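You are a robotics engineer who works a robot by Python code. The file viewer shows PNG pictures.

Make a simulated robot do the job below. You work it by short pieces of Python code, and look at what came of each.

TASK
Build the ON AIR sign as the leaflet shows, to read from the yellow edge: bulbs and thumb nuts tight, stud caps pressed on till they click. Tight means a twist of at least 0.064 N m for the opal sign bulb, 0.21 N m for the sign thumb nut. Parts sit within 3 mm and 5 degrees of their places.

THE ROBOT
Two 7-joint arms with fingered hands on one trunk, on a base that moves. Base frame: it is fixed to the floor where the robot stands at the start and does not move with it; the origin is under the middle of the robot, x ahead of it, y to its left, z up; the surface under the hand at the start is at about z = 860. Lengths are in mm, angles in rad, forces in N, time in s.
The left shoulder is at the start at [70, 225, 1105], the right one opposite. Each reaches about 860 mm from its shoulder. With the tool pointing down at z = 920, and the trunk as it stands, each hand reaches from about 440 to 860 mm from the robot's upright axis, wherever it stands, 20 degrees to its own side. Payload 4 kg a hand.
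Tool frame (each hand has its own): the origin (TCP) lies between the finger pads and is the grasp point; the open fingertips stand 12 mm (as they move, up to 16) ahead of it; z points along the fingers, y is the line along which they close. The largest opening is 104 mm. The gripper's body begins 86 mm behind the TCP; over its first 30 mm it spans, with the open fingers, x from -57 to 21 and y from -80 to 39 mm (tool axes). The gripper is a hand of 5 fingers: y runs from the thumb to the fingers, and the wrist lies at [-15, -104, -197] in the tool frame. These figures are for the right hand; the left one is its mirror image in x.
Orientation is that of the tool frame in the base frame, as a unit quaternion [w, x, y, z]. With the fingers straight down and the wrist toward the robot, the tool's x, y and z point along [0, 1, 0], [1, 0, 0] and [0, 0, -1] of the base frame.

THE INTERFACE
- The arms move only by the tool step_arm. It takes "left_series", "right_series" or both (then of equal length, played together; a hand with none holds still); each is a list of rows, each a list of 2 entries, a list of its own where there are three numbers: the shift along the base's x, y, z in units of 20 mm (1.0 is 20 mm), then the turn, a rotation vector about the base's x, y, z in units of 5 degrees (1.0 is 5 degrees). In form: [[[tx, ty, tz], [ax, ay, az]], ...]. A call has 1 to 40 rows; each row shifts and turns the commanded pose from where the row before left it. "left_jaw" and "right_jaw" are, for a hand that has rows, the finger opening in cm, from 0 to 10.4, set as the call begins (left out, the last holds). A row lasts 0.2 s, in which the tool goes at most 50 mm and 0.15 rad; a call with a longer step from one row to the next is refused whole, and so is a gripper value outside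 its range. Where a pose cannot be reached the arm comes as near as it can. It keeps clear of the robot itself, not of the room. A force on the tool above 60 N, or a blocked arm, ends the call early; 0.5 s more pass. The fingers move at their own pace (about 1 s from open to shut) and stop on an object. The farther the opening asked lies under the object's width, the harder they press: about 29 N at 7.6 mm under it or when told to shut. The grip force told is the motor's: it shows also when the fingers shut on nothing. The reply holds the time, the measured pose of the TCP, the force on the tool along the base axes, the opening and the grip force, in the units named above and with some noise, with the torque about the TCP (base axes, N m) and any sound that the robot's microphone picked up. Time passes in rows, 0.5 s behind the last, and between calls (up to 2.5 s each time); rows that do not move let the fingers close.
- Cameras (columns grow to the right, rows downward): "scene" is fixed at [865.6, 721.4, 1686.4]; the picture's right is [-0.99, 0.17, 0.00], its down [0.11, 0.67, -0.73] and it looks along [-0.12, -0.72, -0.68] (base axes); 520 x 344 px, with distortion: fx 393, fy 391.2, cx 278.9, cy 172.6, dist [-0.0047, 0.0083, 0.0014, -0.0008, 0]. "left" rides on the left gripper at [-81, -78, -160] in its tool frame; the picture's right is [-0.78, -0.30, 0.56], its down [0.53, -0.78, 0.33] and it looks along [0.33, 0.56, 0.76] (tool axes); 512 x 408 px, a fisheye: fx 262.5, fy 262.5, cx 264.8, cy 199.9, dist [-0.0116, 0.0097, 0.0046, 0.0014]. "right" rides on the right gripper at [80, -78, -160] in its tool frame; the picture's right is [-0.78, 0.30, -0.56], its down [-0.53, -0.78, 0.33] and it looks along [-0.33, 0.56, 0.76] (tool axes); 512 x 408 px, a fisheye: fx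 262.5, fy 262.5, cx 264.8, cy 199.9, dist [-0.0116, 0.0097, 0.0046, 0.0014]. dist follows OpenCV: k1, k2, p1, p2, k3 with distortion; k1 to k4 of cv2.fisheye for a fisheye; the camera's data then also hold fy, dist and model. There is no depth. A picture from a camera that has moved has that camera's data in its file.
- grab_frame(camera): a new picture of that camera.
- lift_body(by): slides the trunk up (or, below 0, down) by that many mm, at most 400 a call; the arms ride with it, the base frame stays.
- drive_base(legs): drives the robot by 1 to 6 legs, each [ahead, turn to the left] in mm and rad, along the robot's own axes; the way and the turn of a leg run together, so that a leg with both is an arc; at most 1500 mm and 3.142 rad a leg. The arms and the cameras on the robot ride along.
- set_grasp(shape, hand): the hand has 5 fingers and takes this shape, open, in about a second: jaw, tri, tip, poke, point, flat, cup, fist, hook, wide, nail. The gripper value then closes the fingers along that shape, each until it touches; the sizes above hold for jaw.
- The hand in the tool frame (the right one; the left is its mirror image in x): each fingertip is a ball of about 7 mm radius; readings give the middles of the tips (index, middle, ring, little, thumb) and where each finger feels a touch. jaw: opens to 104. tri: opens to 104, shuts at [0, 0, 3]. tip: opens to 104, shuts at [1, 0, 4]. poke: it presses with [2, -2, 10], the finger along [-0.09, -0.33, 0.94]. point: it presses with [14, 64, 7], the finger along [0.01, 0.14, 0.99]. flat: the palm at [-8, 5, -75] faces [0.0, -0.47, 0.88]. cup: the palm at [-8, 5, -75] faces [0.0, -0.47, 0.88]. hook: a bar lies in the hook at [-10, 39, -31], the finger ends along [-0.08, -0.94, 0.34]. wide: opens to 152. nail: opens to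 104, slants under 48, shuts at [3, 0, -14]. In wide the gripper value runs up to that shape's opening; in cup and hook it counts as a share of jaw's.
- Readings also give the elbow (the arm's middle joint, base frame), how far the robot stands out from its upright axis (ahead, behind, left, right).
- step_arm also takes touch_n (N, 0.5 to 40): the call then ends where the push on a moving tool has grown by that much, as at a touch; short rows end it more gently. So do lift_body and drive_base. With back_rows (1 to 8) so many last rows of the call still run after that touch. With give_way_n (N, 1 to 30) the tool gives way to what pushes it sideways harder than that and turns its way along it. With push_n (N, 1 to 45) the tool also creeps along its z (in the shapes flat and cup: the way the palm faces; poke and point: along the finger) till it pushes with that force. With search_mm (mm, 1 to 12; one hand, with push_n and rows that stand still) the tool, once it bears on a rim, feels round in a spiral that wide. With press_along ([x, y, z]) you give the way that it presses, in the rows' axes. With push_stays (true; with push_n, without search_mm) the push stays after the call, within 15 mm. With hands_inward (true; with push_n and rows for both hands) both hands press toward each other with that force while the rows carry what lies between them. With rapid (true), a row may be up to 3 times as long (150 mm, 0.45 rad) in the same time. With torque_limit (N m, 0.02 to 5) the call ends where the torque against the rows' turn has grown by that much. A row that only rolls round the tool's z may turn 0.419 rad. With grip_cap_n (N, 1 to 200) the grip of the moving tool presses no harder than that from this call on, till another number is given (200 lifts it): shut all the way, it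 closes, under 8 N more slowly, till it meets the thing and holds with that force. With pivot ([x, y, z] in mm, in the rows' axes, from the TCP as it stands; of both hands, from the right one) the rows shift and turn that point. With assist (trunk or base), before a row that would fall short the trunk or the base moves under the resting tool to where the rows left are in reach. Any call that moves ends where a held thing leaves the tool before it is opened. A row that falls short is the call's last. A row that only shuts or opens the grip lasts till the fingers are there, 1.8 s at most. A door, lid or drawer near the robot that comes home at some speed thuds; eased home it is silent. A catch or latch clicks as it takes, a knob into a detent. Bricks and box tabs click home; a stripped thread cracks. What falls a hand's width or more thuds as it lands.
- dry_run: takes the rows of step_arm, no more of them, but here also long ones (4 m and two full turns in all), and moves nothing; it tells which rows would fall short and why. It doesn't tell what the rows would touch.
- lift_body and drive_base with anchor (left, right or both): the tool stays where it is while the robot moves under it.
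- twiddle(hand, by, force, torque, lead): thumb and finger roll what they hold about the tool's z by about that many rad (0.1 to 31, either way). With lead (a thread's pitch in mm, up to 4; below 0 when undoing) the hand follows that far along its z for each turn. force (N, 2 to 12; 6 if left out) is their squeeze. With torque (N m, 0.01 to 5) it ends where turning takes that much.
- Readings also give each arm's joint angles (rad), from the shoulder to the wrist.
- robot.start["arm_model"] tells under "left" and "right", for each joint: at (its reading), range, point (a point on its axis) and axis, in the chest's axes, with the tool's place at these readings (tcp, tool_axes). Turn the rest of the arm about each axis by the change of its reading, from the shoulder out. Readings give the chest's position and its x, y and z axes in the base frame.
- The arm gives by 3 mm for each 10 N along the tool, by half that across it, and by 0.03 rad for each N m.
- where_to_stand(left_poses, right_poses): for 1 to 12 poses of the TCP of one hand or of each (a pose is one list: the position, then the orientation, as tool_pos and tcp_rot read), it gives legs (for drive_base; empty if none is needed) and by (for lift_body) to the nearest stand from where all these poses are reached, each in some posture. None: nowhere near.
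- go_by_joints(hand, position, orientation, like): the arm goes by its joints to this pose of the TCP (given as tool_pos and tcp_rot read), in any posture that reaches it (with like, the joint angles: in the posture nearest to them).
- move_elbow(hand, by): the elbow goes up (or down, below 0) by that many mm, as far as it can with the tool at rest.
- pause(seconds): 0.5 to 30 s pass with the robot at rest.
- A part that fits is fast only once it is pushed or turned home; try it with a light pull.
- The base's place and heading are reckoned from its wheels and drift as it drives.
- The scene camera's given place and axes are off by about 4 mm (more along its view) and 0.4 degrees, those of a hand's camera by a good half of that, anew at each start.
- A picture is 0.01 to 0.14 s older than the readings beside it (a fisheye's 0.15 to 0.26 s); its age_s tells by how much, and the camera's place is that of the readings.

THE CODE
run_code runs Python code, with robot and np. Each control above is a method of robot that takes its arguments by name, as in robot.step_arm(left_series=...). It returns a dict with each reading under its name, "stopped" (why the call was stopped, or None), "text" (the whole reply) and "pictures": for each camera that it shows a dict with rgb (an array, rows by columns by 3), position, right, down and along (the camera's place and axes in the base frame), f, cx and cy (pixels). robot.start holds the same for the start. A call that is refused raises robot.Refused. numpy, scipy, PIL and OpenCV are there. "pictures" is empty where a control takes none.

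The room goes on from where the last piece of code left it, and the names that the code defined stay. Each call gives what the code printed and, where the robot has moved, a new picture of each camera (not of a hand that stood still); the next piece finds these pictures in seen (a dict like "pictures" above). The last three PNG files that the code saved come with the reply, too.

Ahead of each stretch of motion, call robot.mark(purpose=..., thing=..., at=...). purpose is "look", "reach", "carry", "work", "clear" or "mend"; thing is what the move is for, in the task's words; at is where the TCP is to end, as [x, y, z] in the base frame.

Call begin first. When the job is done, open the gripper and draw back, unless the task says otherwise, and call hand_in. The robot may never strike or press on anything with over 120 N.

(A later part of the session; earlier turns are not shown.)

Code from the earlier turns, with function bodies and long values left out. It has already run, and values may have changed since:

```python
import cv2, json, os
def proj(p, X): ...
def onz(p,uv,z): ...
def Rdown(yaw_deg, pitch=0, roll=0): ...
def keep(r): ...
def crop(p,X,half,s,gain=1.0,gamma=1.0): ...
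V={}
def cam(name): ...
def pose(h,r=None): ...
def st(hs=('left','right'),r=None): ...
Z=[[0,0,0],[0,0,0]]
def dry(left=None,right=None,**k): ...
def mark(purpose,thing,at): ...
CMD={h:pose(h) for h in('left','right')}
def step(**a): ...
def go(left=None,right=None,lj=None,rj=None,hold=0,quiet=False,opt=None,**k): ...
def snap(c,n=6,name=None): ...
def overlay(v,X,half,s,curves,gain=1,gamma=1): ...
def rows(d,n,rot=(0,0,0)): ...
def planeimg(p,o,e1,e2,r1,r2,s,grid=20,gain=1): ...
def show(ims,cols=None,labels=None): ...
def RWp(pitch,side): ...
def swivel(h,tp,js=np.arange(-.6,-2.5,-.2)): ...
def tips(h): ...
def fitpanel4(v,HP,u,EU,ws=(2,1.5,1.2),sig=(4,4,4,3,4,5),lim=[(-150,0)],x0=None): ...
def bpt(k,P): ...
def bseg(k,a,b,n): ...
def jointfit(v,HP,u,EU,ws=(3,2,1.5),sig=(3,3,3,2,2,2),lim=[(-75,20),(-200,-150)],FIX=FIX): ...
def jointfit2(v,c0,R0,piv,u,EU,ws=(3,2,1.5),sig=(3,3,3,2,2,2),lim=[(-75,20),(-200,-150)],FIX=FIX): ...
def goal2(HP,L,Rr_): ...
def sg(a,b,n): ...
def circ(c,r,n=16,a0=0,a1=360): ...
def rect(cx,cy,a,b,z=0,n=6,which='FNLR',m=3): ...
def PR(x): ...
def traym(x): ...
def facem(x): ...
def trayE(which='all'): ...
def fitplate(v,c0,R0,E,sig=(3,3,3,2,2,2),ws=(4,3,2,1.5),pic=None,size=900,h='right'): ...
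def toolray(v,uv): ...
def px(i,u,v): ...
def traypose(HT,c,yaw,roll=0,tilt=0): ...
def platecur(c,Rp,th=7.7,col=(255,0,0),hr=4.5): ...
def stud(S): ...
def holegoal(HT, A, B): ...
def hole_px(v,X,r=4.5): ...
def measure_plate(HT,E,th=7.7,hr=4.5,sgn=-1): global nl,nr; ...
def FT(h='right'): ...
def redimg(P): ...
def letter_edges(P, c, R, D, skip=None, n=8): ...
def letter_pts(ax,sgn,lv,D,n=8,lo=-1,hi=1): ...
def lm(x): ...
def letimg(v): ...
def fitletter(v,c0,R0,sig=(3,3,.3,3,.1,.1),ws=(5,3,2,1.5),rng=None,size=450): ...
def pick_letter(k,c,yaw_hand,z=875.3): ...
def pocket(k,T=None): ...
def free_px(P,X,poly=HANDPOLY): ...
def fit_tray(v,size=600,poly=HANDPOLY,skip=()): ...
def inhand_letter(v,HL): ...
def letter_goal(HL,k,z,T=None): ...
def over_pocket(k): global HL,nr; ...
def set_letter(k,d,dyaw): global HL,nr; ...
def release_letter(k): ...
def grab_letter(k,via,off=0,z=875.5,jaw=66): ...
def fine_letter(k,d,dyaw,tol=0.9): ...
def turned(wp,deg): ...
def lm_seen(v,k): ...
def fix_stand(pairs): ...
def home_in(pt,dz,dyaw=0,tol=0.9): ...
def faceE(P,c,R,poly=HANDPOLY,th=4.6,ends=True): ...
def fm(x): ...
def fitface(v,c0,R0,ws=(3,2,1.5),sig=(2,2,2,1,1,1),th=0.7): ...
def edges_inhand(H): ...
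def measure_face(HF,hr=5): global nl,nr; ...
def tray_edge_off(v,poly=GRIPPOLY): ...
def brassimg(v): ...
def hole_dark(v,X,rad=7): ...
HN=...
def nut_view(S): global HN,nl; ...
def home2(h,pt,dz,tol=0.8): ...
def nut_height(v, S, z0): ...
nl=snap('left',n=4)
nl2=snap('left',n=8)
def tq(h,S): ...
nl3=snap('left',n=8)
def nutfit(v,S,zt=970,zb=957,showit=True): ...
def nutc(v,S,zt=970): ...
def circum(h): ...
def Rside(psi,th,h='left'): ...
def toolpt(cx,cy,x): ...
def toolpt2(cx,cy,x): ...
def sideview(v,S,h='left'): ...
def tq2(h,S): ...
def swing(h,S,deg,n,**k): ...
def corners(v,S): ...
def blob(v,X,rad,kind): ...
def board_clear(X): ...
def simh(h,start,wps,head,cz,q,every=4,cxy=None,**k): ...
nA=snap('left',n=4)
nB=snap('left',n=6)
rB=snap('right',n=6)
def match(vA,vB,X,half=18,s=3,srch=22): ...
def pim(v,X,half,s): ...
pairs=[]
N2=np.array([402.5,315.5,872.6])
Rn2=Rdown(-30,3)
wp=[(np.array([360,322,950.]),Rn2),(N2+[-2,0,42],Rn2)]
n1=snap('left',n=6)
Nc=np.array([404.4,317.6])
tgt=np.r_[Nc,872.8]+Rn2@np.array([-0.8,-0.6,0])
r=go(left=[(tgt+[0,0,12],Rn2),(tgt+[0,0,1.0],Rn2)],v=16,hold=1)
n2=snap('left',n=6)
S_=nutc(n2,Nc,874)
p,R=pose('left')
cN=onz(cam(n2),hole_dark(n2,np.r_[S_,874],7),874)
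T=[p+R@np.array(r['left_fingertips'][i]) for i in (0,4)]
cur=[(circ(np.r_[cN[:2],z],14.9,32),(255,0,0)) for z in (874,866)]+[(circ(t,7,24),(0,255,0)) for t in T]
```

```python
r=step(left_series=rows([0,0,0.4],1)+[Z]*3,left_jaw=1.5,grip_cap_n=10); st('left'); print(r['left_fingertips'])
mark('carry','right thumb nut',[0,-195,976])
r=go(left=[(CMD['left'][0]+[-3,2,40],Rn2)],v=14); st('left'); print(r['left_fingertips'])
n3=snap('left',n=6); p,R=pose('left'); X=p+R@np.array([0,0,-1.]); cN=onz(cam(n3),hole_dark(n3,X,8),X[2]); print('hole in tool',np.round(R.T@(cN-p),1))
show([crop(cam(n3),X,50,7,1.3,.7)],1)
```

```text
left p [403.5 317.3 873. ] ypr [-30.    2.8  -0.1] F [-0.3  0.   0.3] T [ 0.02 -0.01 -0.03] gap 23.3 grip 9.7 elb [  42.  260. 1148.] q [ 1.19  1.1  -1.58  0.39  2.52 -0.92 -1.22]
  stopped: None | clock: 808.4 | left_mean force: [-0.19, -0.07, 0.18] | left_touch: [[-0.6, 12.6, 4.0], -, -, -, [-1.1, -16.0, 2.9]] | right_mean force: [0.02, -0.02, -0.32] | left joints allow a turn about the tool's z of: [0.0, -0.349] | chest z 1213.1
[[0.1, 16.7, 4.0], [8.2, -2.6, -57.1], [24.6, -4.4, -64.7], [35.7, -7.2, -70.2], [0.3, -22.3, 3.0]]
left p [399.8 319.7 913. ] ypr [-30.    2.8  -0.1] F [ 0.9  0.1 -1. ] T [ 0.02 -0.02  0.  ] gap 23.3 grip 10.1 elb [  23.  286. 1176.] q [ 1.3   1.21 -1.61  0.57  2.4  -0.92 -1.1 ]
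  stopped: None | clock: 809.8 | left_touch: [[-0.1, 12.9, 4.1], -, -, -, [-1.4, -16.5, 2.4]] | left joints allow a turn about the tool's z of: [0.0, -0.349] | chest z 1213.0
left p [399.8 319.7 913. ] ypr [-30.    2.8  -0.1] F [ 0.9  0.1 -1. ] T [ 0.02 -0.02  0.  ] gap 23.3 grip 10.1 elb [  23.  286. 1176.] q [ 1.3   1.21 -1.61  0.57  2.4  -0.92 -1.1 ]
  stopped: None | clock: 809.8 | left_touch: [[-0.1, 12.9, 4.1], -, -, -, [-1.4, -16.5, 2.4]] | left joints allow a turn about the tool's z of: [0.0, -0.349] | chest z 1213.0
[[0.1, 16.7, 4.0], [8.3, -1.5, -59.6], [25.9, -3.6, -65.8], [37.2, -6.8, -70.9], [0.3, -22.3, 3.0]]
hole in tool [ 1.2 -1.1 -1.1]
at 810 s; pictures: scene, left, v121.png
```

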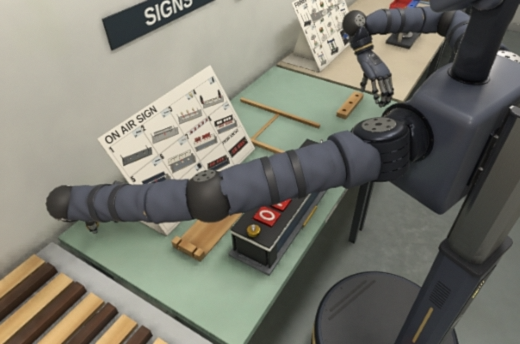

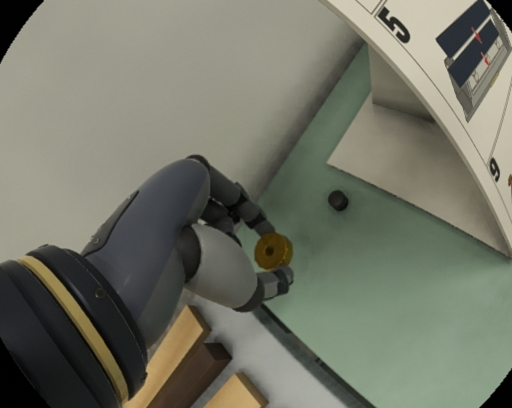

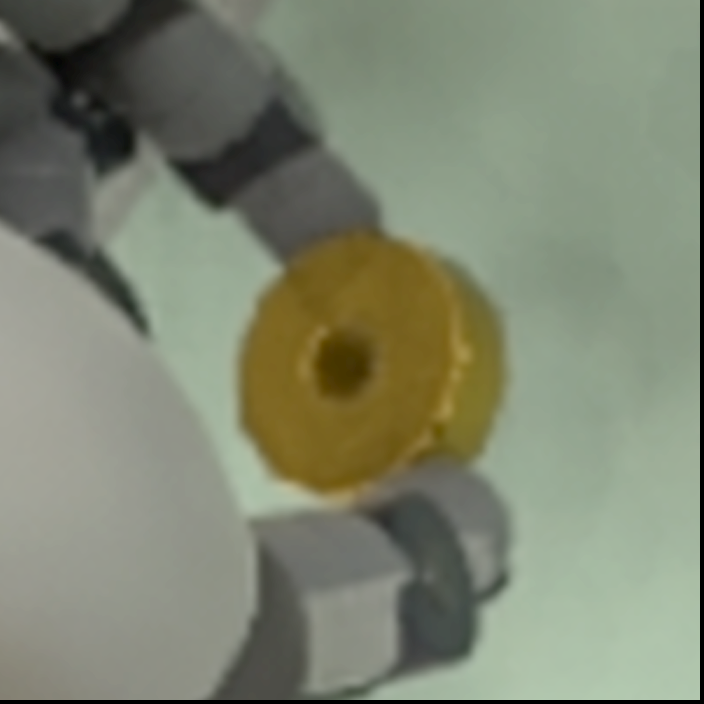

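```python
HN=np.array([1.2,-1.1,-1.1]); SR=np.array([0.5,-195.])
RB=Rdown(-100,2.8); pB=np.r_[SR,1009]-RB@HN*[1,1,0]
wp=[(np.array([365,322,965.]),Rdown(-34,2.8)),(np.array([170,305,1020.]),Rdown(-55,2.8)),(np.array([110,20,1045.]),Rdown(-85,2.8)),(pB+[0,0,8],RB),(pB,RB)]
dry(left=wp+[(pB-[0,0,40],RB)])
r=go(left=wp,hold=2)
cN,ims=nut_view(SR); show(ims,2)
```

```text
26 rows: every row is in reach
left fingertips at the last pose, as now bent (base frame): [[553.0, -157.0, 965.0], [575.0, -149.0, 1027.0], [588.0, -162.0, 1034.0], [597.0, -169.0, 1039.0], [582.0, -132.0, 964.0]]
left p [  -0.5 -196.4 1007.7] ypr [-100.2    2.7   -0.1] F [-0.3 -0.3 -1. ] T [ 0.03 -0.01  0.02] gap 22.7 grip 9.6 elb [  75.  223. 1172.] q [ 1.35  0.96 -1.39  2.37  1.47 -0.96  0.02]
  stopped: None | clock: 815.4 | left_mean force: [-0.08, 0.16, -0.85] | left_touch: [[-0.5, 13.3, 4.4], -, -, -, [-1.5, -16.0, 3.5]] | right_mean force: [-0.03, -0.11, 0.2] | left joints allow a turn about the tool's z of: [3.491, -0.349] | chest z 1216.2
nut top [   1.  -195.7 1008.7] in hand [ 1.4 -0.9 -1.1] cmd-pose [-0.3  0.4  1.3]
at 815 s; pictures: scene, left, v122.png
```

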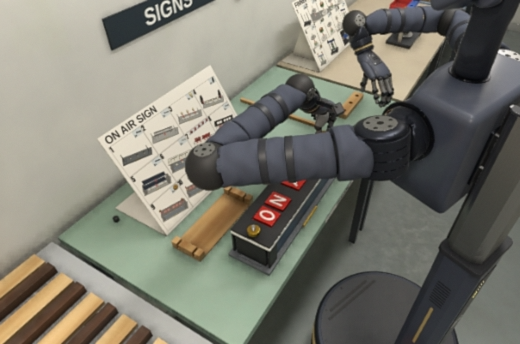

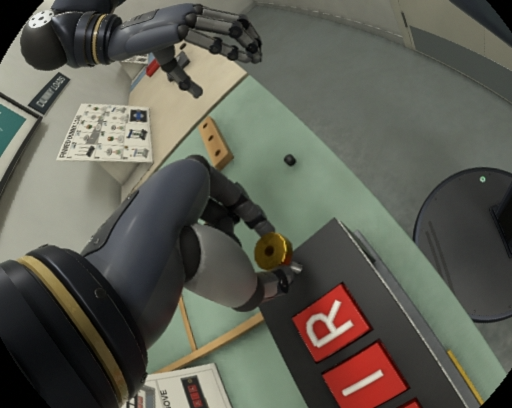

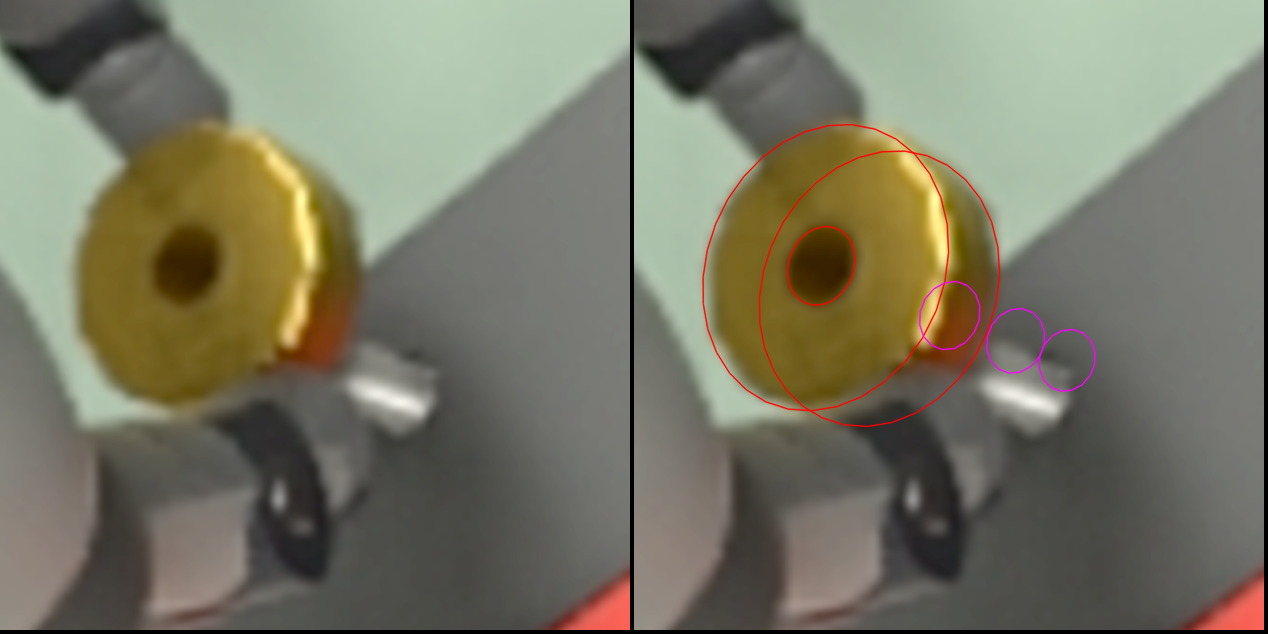

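```python
P=cam(nl); u0,v0=proj(P,np.r_[SR,985]); uv=np.array([u0-42+409/7.5,v0-42+402/7.5]); print(np.round(onz(P,uv,957),1))
Sx=onz(P,uv,957)[:2]
cur=[(circ(np.r_[Sx,z],3.8),(255,0,255)) for z in(985,970,957)]
show([planeimg(P,[0,0,957],[1,0,0],[0,-1,0],(-70,70),(100,240),6,grid=10,gain=1.3),overlay(nl,np.r_[Sx,960],21,20,cur,1.3,.7)],2)
```

```text
[   5.8 -192.5  957. ]
at 815 s; pictures: v123.png
```

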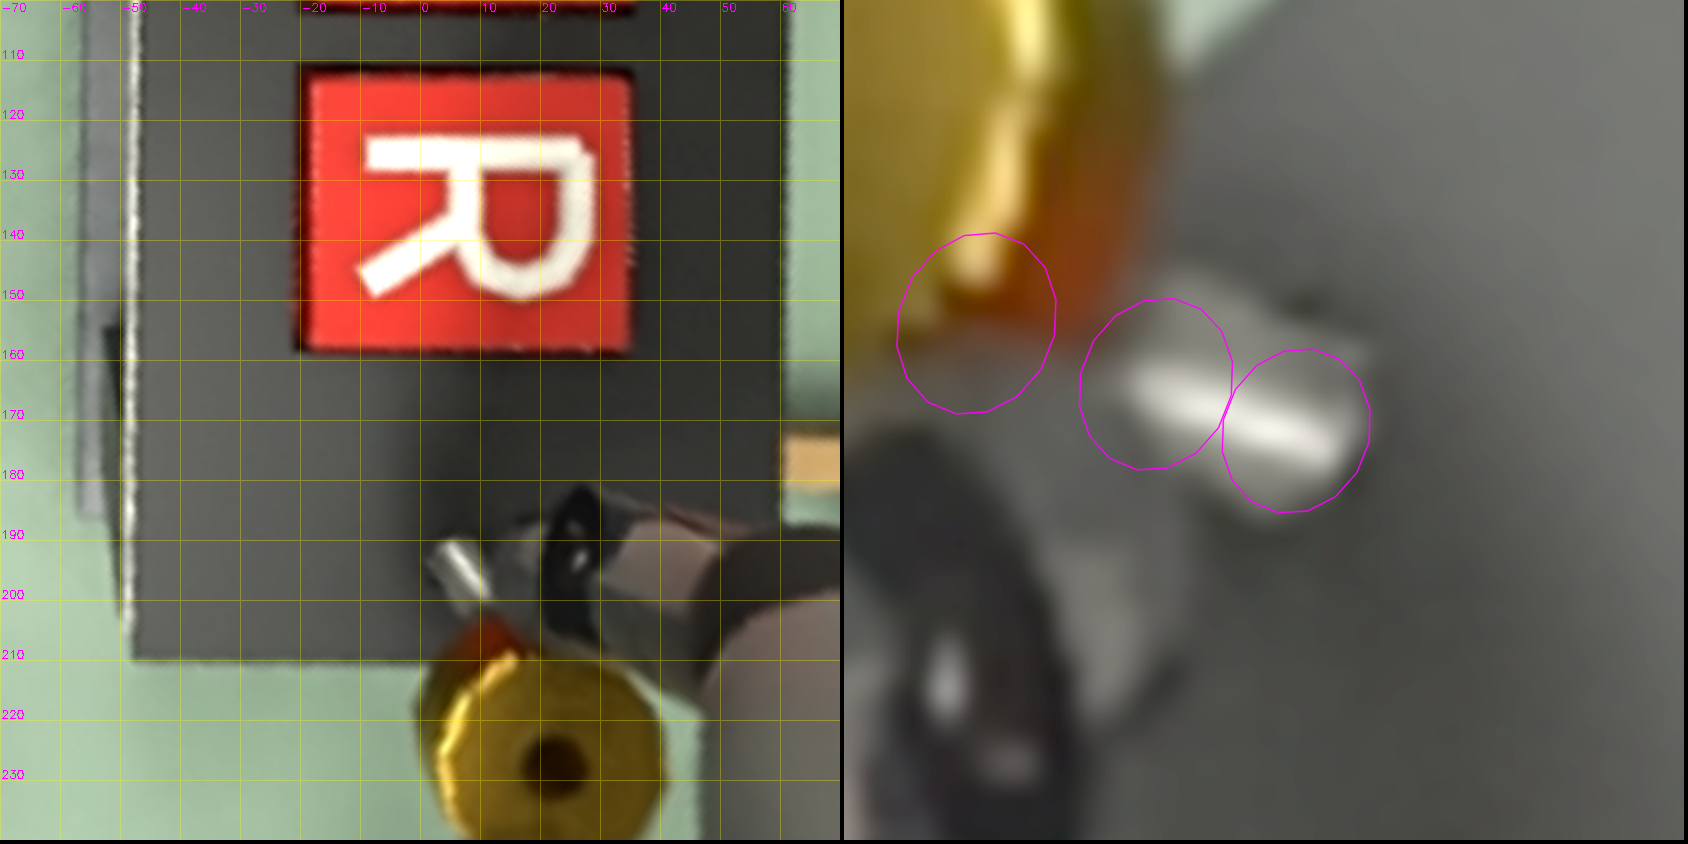

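```python
SR=np.array([5.2,-193.2]); p,R=pose('left'); pt=SR-(cN[:2]-p[:2])
d=np.r_[pt-CMD['left'][0][:2],-4.0]*[.85,.85,1]
r=step(left_series=rows(d,2)+[Z]*2); st('left')
cN,ims=nut_view(SR); P=cam(nl)
show(ims+[planeimg(P,[0,0,957],[1,0,0],[0,-1,0],(-50,55),(125,230),6,grid=10,gain=1.3)],3)
```

```text
left p [   3.6 -194.2 1004.2] ypr [-100.2    2.7   -0.1] F [ 0.1  0.2 -0.7] T [ 0.02  0.02 -0.03] gap 22.7 grip 10.2 elb [  70.  223. 1172.] q [ 1.34  0.98 -1.39  2.36  1.47 -0.96 -0.  ]
  stopped: None | clock: 816.2 | left_mean force: [0.19, -0.08, -0.77] | left_touch: [[-0.1, 12.3, 4.0], -, -, -, [-1.4, -15.5, 2.3]] | right_mean force: [-0.18, -0.37, 0.14] | left joints allow a turn about the tool's z of: [3.491, -0.349] | chest z 1216.2
nut top [   5.1 -193.5 1005.2] in hand [ 1.4 -1.  -1.1] cmd-pose [-0.6  0.1  0.8]
at 816 s; pictures: scene, left, v124.png
```

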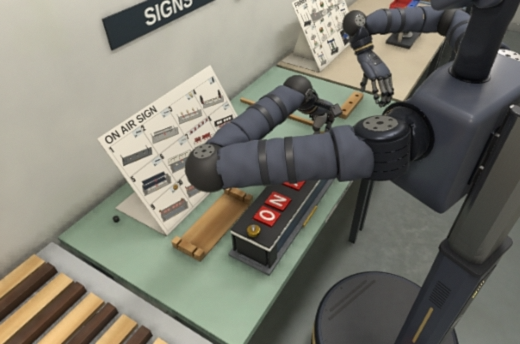

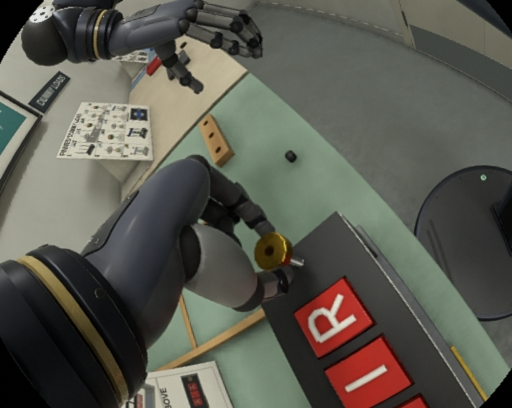

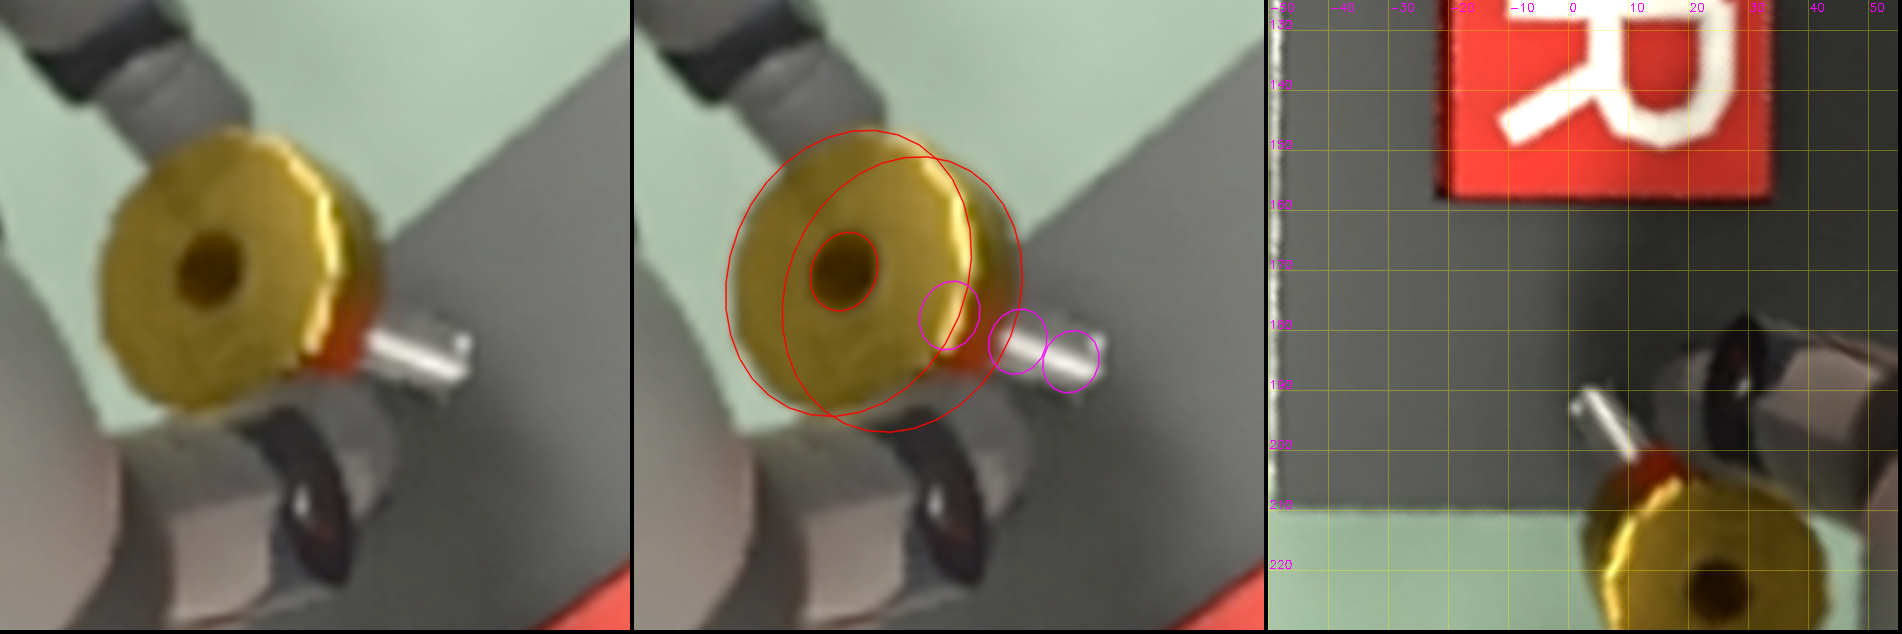

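```python
r=step(left_series=rows([-0.4,0.2,-4],1)+rows([0,0,-10],5)+rows([0,0,-19],7),touch_n=2); st('left'); print(r['left_fingertips'])
cN,ims=nut_view(SR); show(ims,2)
```

```text
left p [   1.7 -193.9  977.5] ypr [-100.2    2.7   -0.1] F [ 0.2 -0.2 -1. ] T [-0.02 -0.01  0.01] gap 23.6 grip 10.2 elb [  72.  225. 1160.] q [ 1.3   0.98 -1.45  2.35  1.4  -0.9  -0.01]
  stopped: stopped in row 13 (left hand): the force on the tool changed by as much as was asked; the commanded pose now lies on the row's line, as far along as the tool got | clock: 819.3 | left_touch: [[-0.6, 12.8, 3.6], -, -, -, [-0.2, -16.0, 3.5]] | left joints allow a turn about the tool's z of: [3.491, -0.524] | stopped in row 13 (left hand): the force on the tool changed by as much as was asked; the commanded pose now lies on the row's line, as far along as the tool got | chest z 1214.0
[[0.3, 18.2, 3.5], [8.3, -1.5, -59.6], [25.9, -3.6, -65.8], [37.2, -6.8, -70.9], [0.3, -22.3, 3.0]]
nut top [   7.2 -187.2  978.5] in hand [ 4.2 -7.6 -1.4] cmd-pose [0. 0. 0.]
at 819 s; pictures: scene, left, v125.png
```

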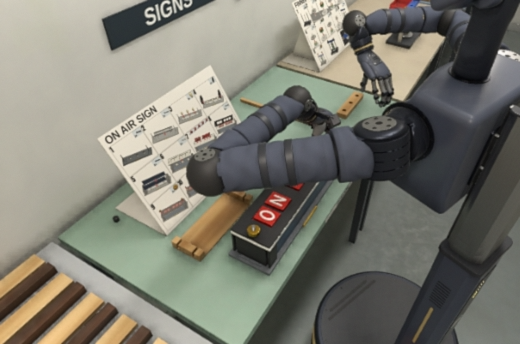

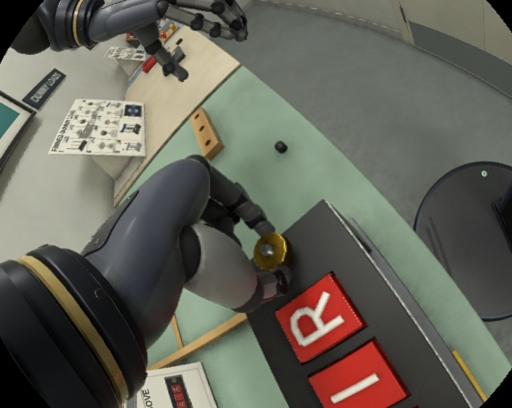

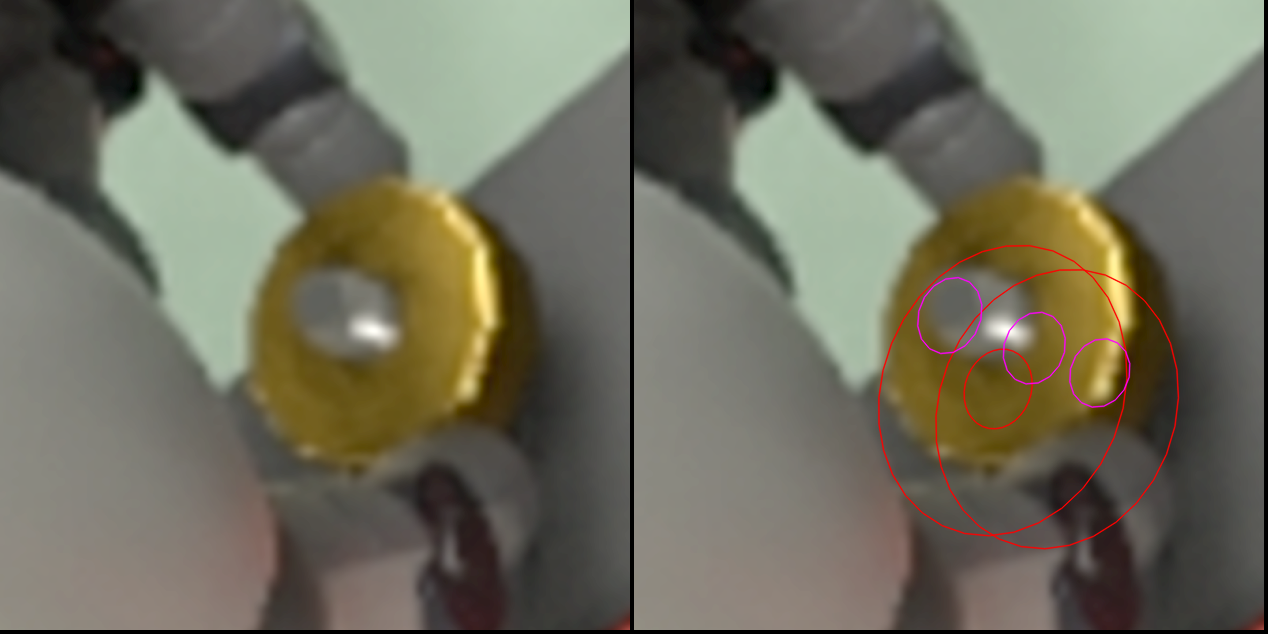

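```python
mark('work','right thumb nut',[2,-194,970])
r=step(left_series=rows([0,0,-1.2],1),touch_n=2); st('left')
r=keep(robot.twiddle(hand='left',by=18.5,force=7,torque=0.11,lead=1.9)); st('left'); print(r['left_fingertips'])
CMD['left']=pose('left')
n4=snap('left',n=6); p,R=pose('left')
def nutz(v,S):
    ims=[crop(cam(v),np.r_[S[:2],972],42,8,1.3,.7)]
    cur=[(circ(np.r_[S[:2],z],14.7,32),(255,0,0)) for z in (970,961.5)]+[(circ(np.r_[S[:2],z],3.7,32),(255,0,255)) for z in (985,970)]
    show(ims+[overlay(v,np.r_[S[:2],972],42,8,cur,1.3,.7)],2)
nutz(n4,SR)
```

```text
left p [   1.7 -193.9  977.2] ypr [-100.2    2.8    0. ] F [-0.1  0.9  0.6] T [ 0.03 -0.    0.01] gap 23.9 grip 9.9 elb [  69.  226. 1164.] q [ 1.3   0.98 -1.45  2.35  1.4  -0.9  -0.01]
  stopped: stopped in row 1 (left hand): the force on the tool changed by as much as was asked; the commanded pose now lies on the row's line, as far along as the tool got | clock: 820.4 | left_touch: [[0.4, 13.2, 4.3], -, -, -, [0.1, -16.4, 3.7]] | left joints allow a turn about the tool's z of: [3.491, -0.524] | stopped in row 1 (left hand): the force on the tool changed by as much as was asked; the commanded pose now lies on the row's line, as far along as the tool got | chest z 1214.1
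left p [   2.  -194.7  970.7] ypr [-100.2    2.7   -0.1] F [ 0.5 -0.3  0.6] T [ 0.04  0.   -0.02] gap 36.0 grip 0.1 elb [  70.  224. 1160.] q [ 1.29  0.98 -1.46  2.35  1.38 -0.9  -0.01]
  stopped: None | clock: 877.8 | fingers rolled: 18.535 | strokes: 29 | chest z 1214.1
[[-1.2, 23.7, 4.3], [8.7, -2.6, -51.1], [24.9, -5.7, -60.2], [37.1, -6.9, -64.9], [1.3, -25.8, 2.2]]
at 878 s; pictures: scene, left, v126.png
```

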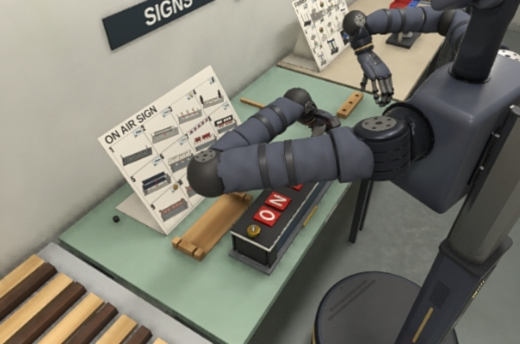

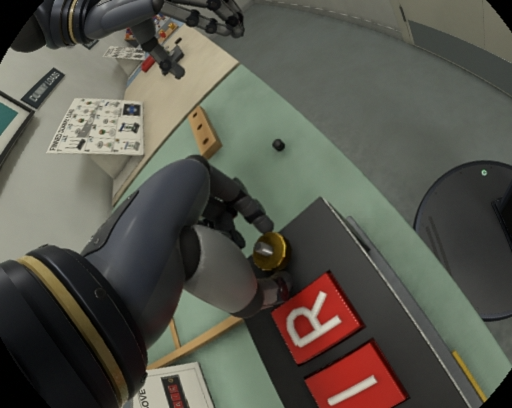

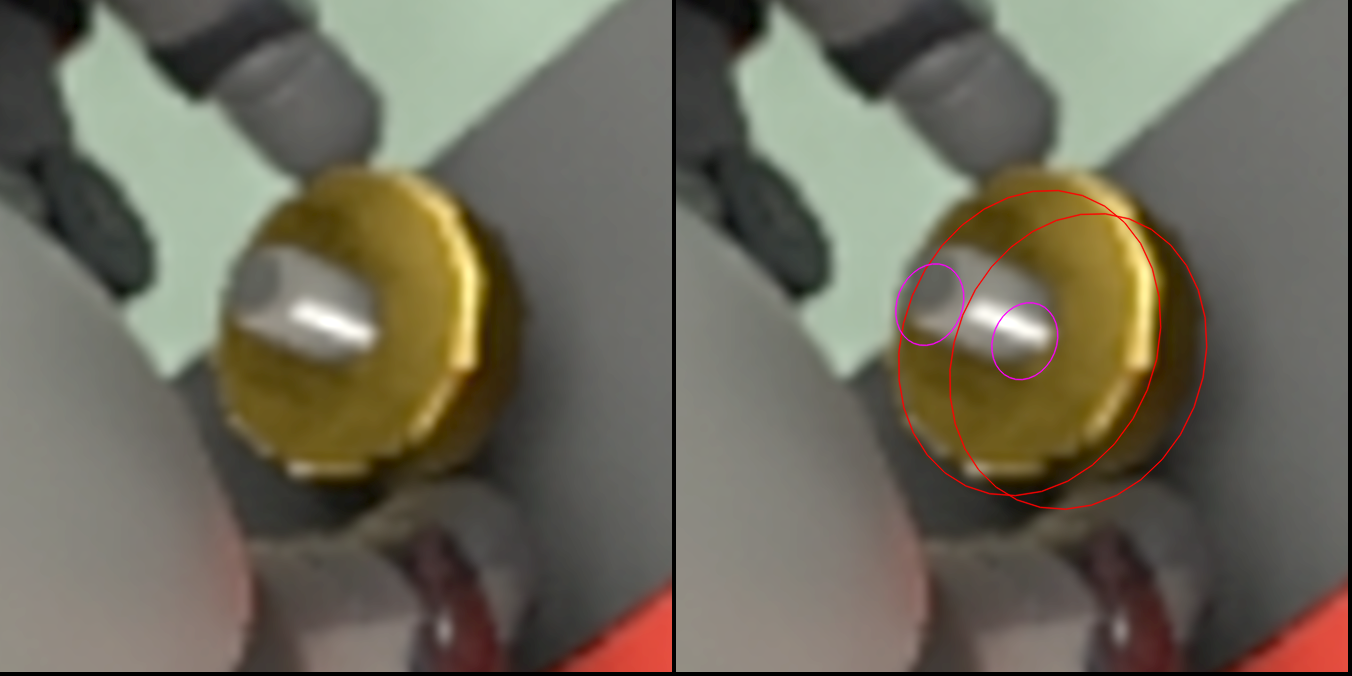

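```python
r=keep(robot.twiddle(hand='left',by=7,force=7,torque=0.11,lead=0.8)); st('left'); print(r['left_fingertips'])
CMD['left']=pose('left')
n5=snap('left',n=6); nutz(n5,SR); S5=nutc(n5,SR)
```

```text
left p [   4.2 -193.3  971.1] ypr [-100.1    2.4   -0. ] F [0.9 0.8 7.1] T [ 0.2  -0.01  0.  ] gap 30.0 grip 0.2 elb [  70.  223. 1161.] q [ 1.29  0.97 -1.46  2.34  1.38 -0.9  -0.02]
  stopped: None | clock: 903.3 | left_mean force: [0.42, -0.11, 2.87] | right_mean force: [0.0, -0.01, 0.02] | fingers rolled: 6.981 | strokes: 11 | chest z 1214.1
[[-1.0, 20.9, 3.9], [7.9, -3.5, -47.3], [23.3, -6.4, -56.1], [37.0, -8.3, -61.6], [1.4, -22.9, 1.7]]
nut [   5.7 -194. ] in tool [1.6 0.3 1.1] n 42 rms 0.32
at 903 s; pictures: scene, left, v127.png
```

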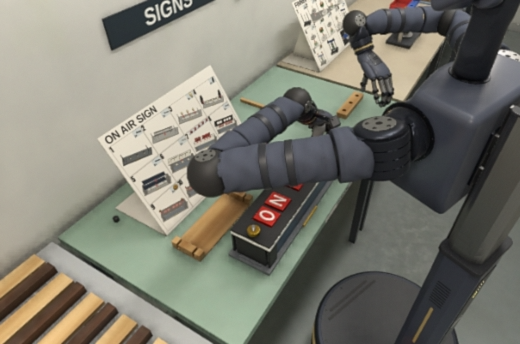

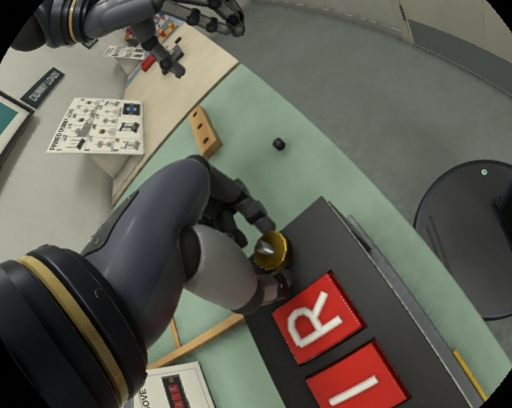

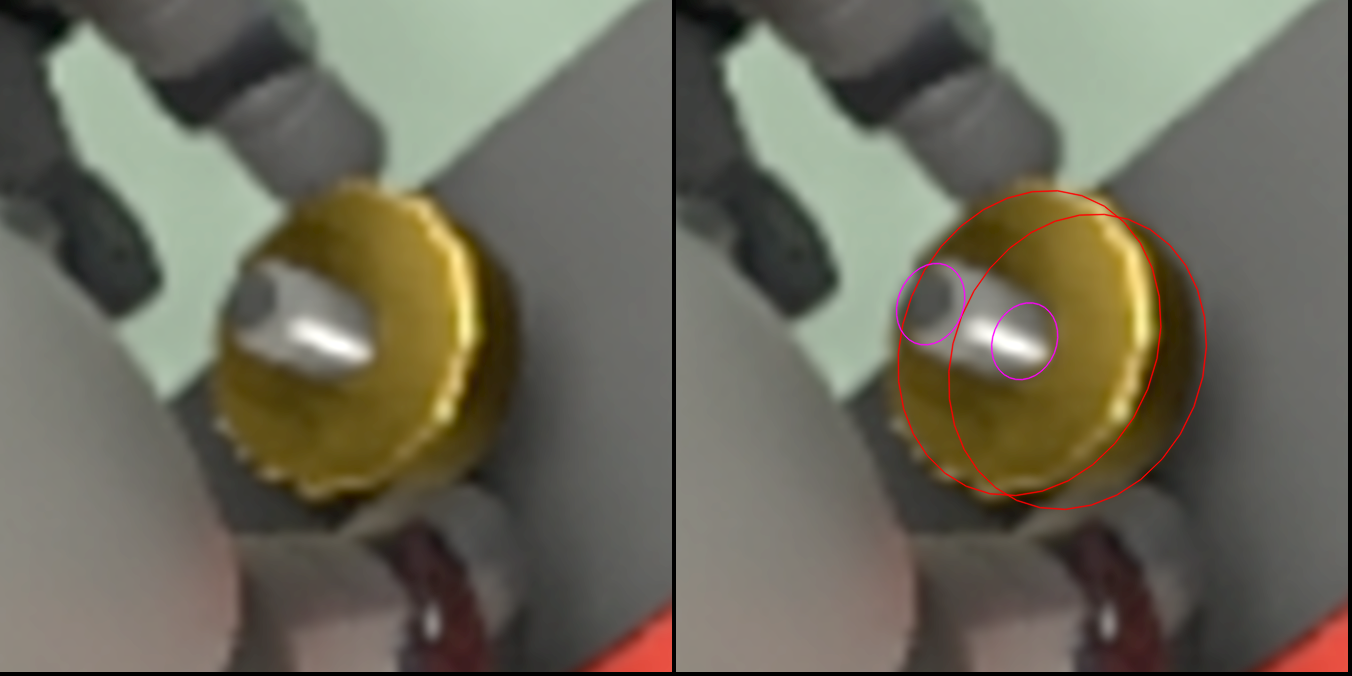

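```python
r=go(left=[(np.array([4.4,-193.6,971.3]),Rdown(-100))],lj=35); 
r=keep(robot.twiddle(hand='left',by=3,force=12,torque=0.11)); st('left'); print(r['left_fingertips'])
CMD['left']=pose('left')
n6=snap('left',n=6); nutz(n6,SR); S6=nutc(n6,SR)
```

```text
left p [   4.4 -194.5  968.5] ypr [-99.9   0.2   0.1] F [-0.   0.5  4.5] T [ 0.16 -0.01  0.  ] gap 37.7 grip 0.1 elb [  76.  214. 1162.] q [ 1.31  0.94 -1.47  2.34  1.37 -0.95  0.02]
  stopped: None | clock: 905.4 | left joints allow a turn about the tool's z of: [3.491, -0.524] | chest z 1214.1
left p [   4.3 -195.2  968.9] ypr [-99.9   0.2   0.1] F [-0.1  1.   5.5] T [0.14 0.02 0.05] gap 29.7 grip 0.1 elb [  77.  213. 1162.] q [ 1.31  0.94 -1.46  2.34  1.37 -0.95  0.02]
  stopped: None | clock: 918.6 | left_mean force: [0.52, 0.5, 5.71] | right_mean force: [-0.15, -0.1, -0.11] | fingers rolled: 3.124 | strokes: 5 | chest z 1214.1
[[-1.8, 19.9, 4.3], [8.0, -3.2, -50.0], [23.8, -7.4, -58.5], [36.5, -7.0, -64.7], [1.2, -23.2, 3.4]]
nut [   4.9 -193.9] in tool [ 0.3 -1.4 -1.1] n 41 rms 0.33
at 919 s; pictures: scene, v128.png
```

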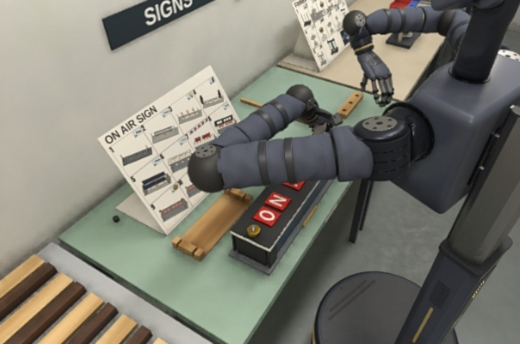

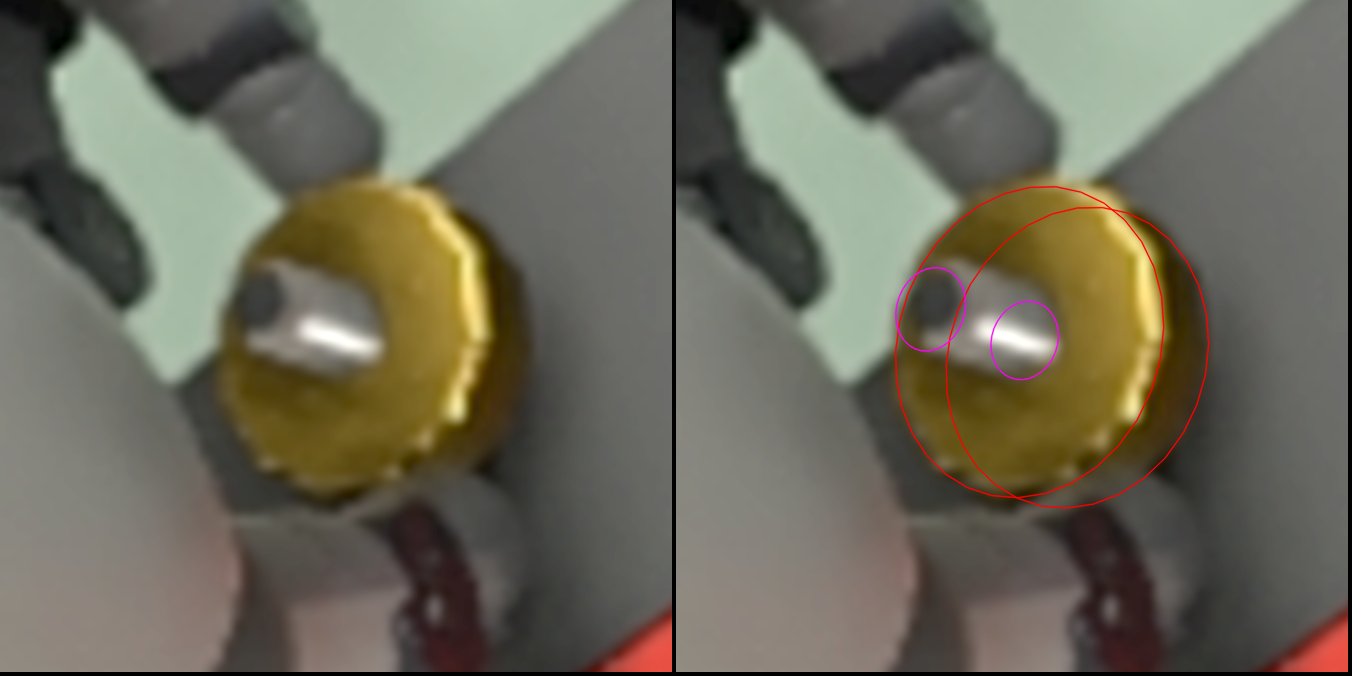

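```python
ims=[]
for v,S_ in ((nl2,[6.8,174.7]),(nl3,[4.5,174.2]),(n4,nutc(n4,SR)),(n5,S5),(n6,S6)):
    pc=V[v]['pose'][0]+V[v]['pose'][1]@np.array([-81,-78,-160.]); d=np.r_[S_-pc[:2],0]; dist=np.linalg.norm(d); d/=dist; e=np.array([-d[1],d[0],0])
    print(v,'cam dist',round(dist,1),'height',round(pc[2]-970,1))
    ims.append(planeimg(cam(v),[S_[0],S_[1],970],-e,-d,(-18,18),(-20,24),10.5,grid=5,gain=1.5))
show(ims,5)
show([planeimg(cam(v),[S_[0],S_[1],970],[1,0,0],[0,-1,0],(-22,22),(-22,22),13,grid=100,gain=1.5) for v,S_ in ((n4,nutc(n4,SR)),(n5,S5),(n6,S6))],3)
```

```text
nut [   4.6 -195.3] in tool [2.6 0.  0.7] n 41 rms 0.32
L_191 cam dist 110.4 height 159.0
L_193 cam dist 115.6 height 159.4
L_216 cam dist 119.4 height 157.0
L_217 cam dist 118.5 height 157.7
L_218 cam dist 112.3 height 158.5
nut [   4.6 -195.3] in tool [2.6 0.  0.7] n 41 rms 0.32
at 919 s; pictures: v129.png, v130.png
```

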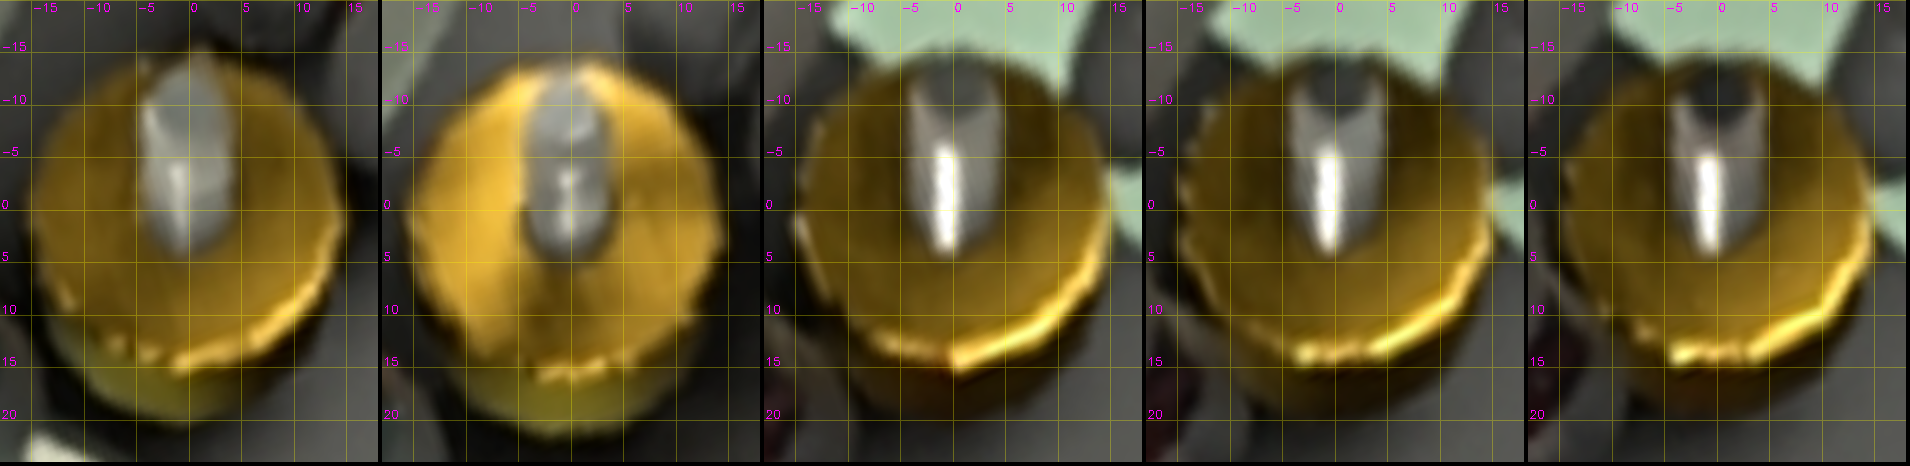

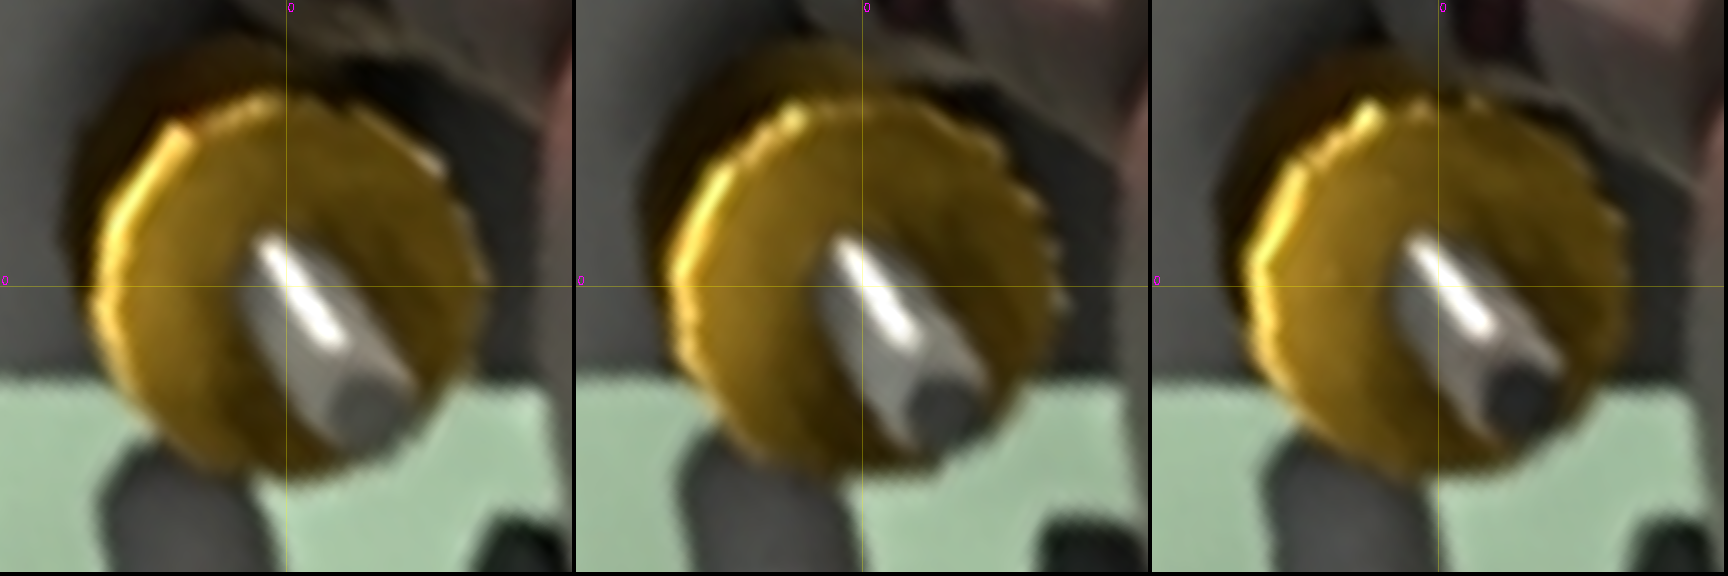

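```python
def capfit(v,X0,r0=7.5,h0=14,fix=None,half=22):
    P=cam(v); u,w=proj(P,np.array(X0,float)); s=4
    im=crop(P,np.array(X0,float),half,s).astype(float).sum(-1); bg=np.median(im); fg=np.percentile(im,1.5)
    m=np.clip((bg*.8-im)/(bg*.8-fg*1.6),0,1)
    def render(x):
        c=np.r_[x[:2],0]; pts=np.vstack([circ(c+[0,0,860.4],x[2],40),circ(c+[0,0,860.4+x[3]-1.2],x[2],40),circ(c+[0,0,860.4+x[3]],x[2]-1.2,40)])
        uv=(proj(P,pts)-[u-half,w-half])*s; hull=cv2.convexHull((uv*16).astype(np.int32)); o=np.zeros(im.shape,np.uint8); cv2.fillConvexPoly(o,hull,255,cv2.LINE_AA,4)
        return cv2.GaussianBlur(o.astype(float)/255,(0,0),2.5)
    from scipy.optimize import minimize
    f=minimize(lambda x:((render(x if fix is None else np.r_[x,fix])-m)**2).sum(),np.r_[X0[:2],r0,h0] if fix is None else np.array(X0[:2],float),method='Nelder-Mead',options=dict(xatol=.03,fatol=.05,initial_simplex=(np.r_[X0[:2],r0,h0]+np.vstack([np.zeros(4),np.eye(4)*2])) if fix is None else np.array(X0[:2])+np.vstack([np.zeros(2),np.eye(2)*2])))
    x=f.x if fix is None else np.r_[f.x,fix]; p,R=V[v]['pose']
    print(v,np.round(x,1),'cost',round(f.fun),'in tool',np.round(R.T@(np.r_[x[:2],860.4+x[3]]-p),1)); return x
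for v in (n1,n2,n3): capfit(v,[399,256.5,867])
capfit(rB,[-45.5,-387.5,867])
show([crop(cam(v),[399,256.5,867],20,14,2.2,.7) for v in (n1,n2)]+[crop(cam(nl),[-45,-387,867],20,14,1.8,.7)],3)
```

```text
L_210 [399.7 256.4   7.4  13.6] cost 138 in tool [-52.2  27.2  40.8]
L_211 [398.8 257.    7.5  12.3] cost 332 in tool [-54.7  26.3   2. ]
L_212 [399.4 256.6   7.6  12.6] cost 100 in tool [-54.8  29.3  41.6]
R_209 [ -45.6 -388.     7.7   14.1] cost 983 in tool [-46.  -17.2 161.7]
at 919 s; pictures: v131.png
```

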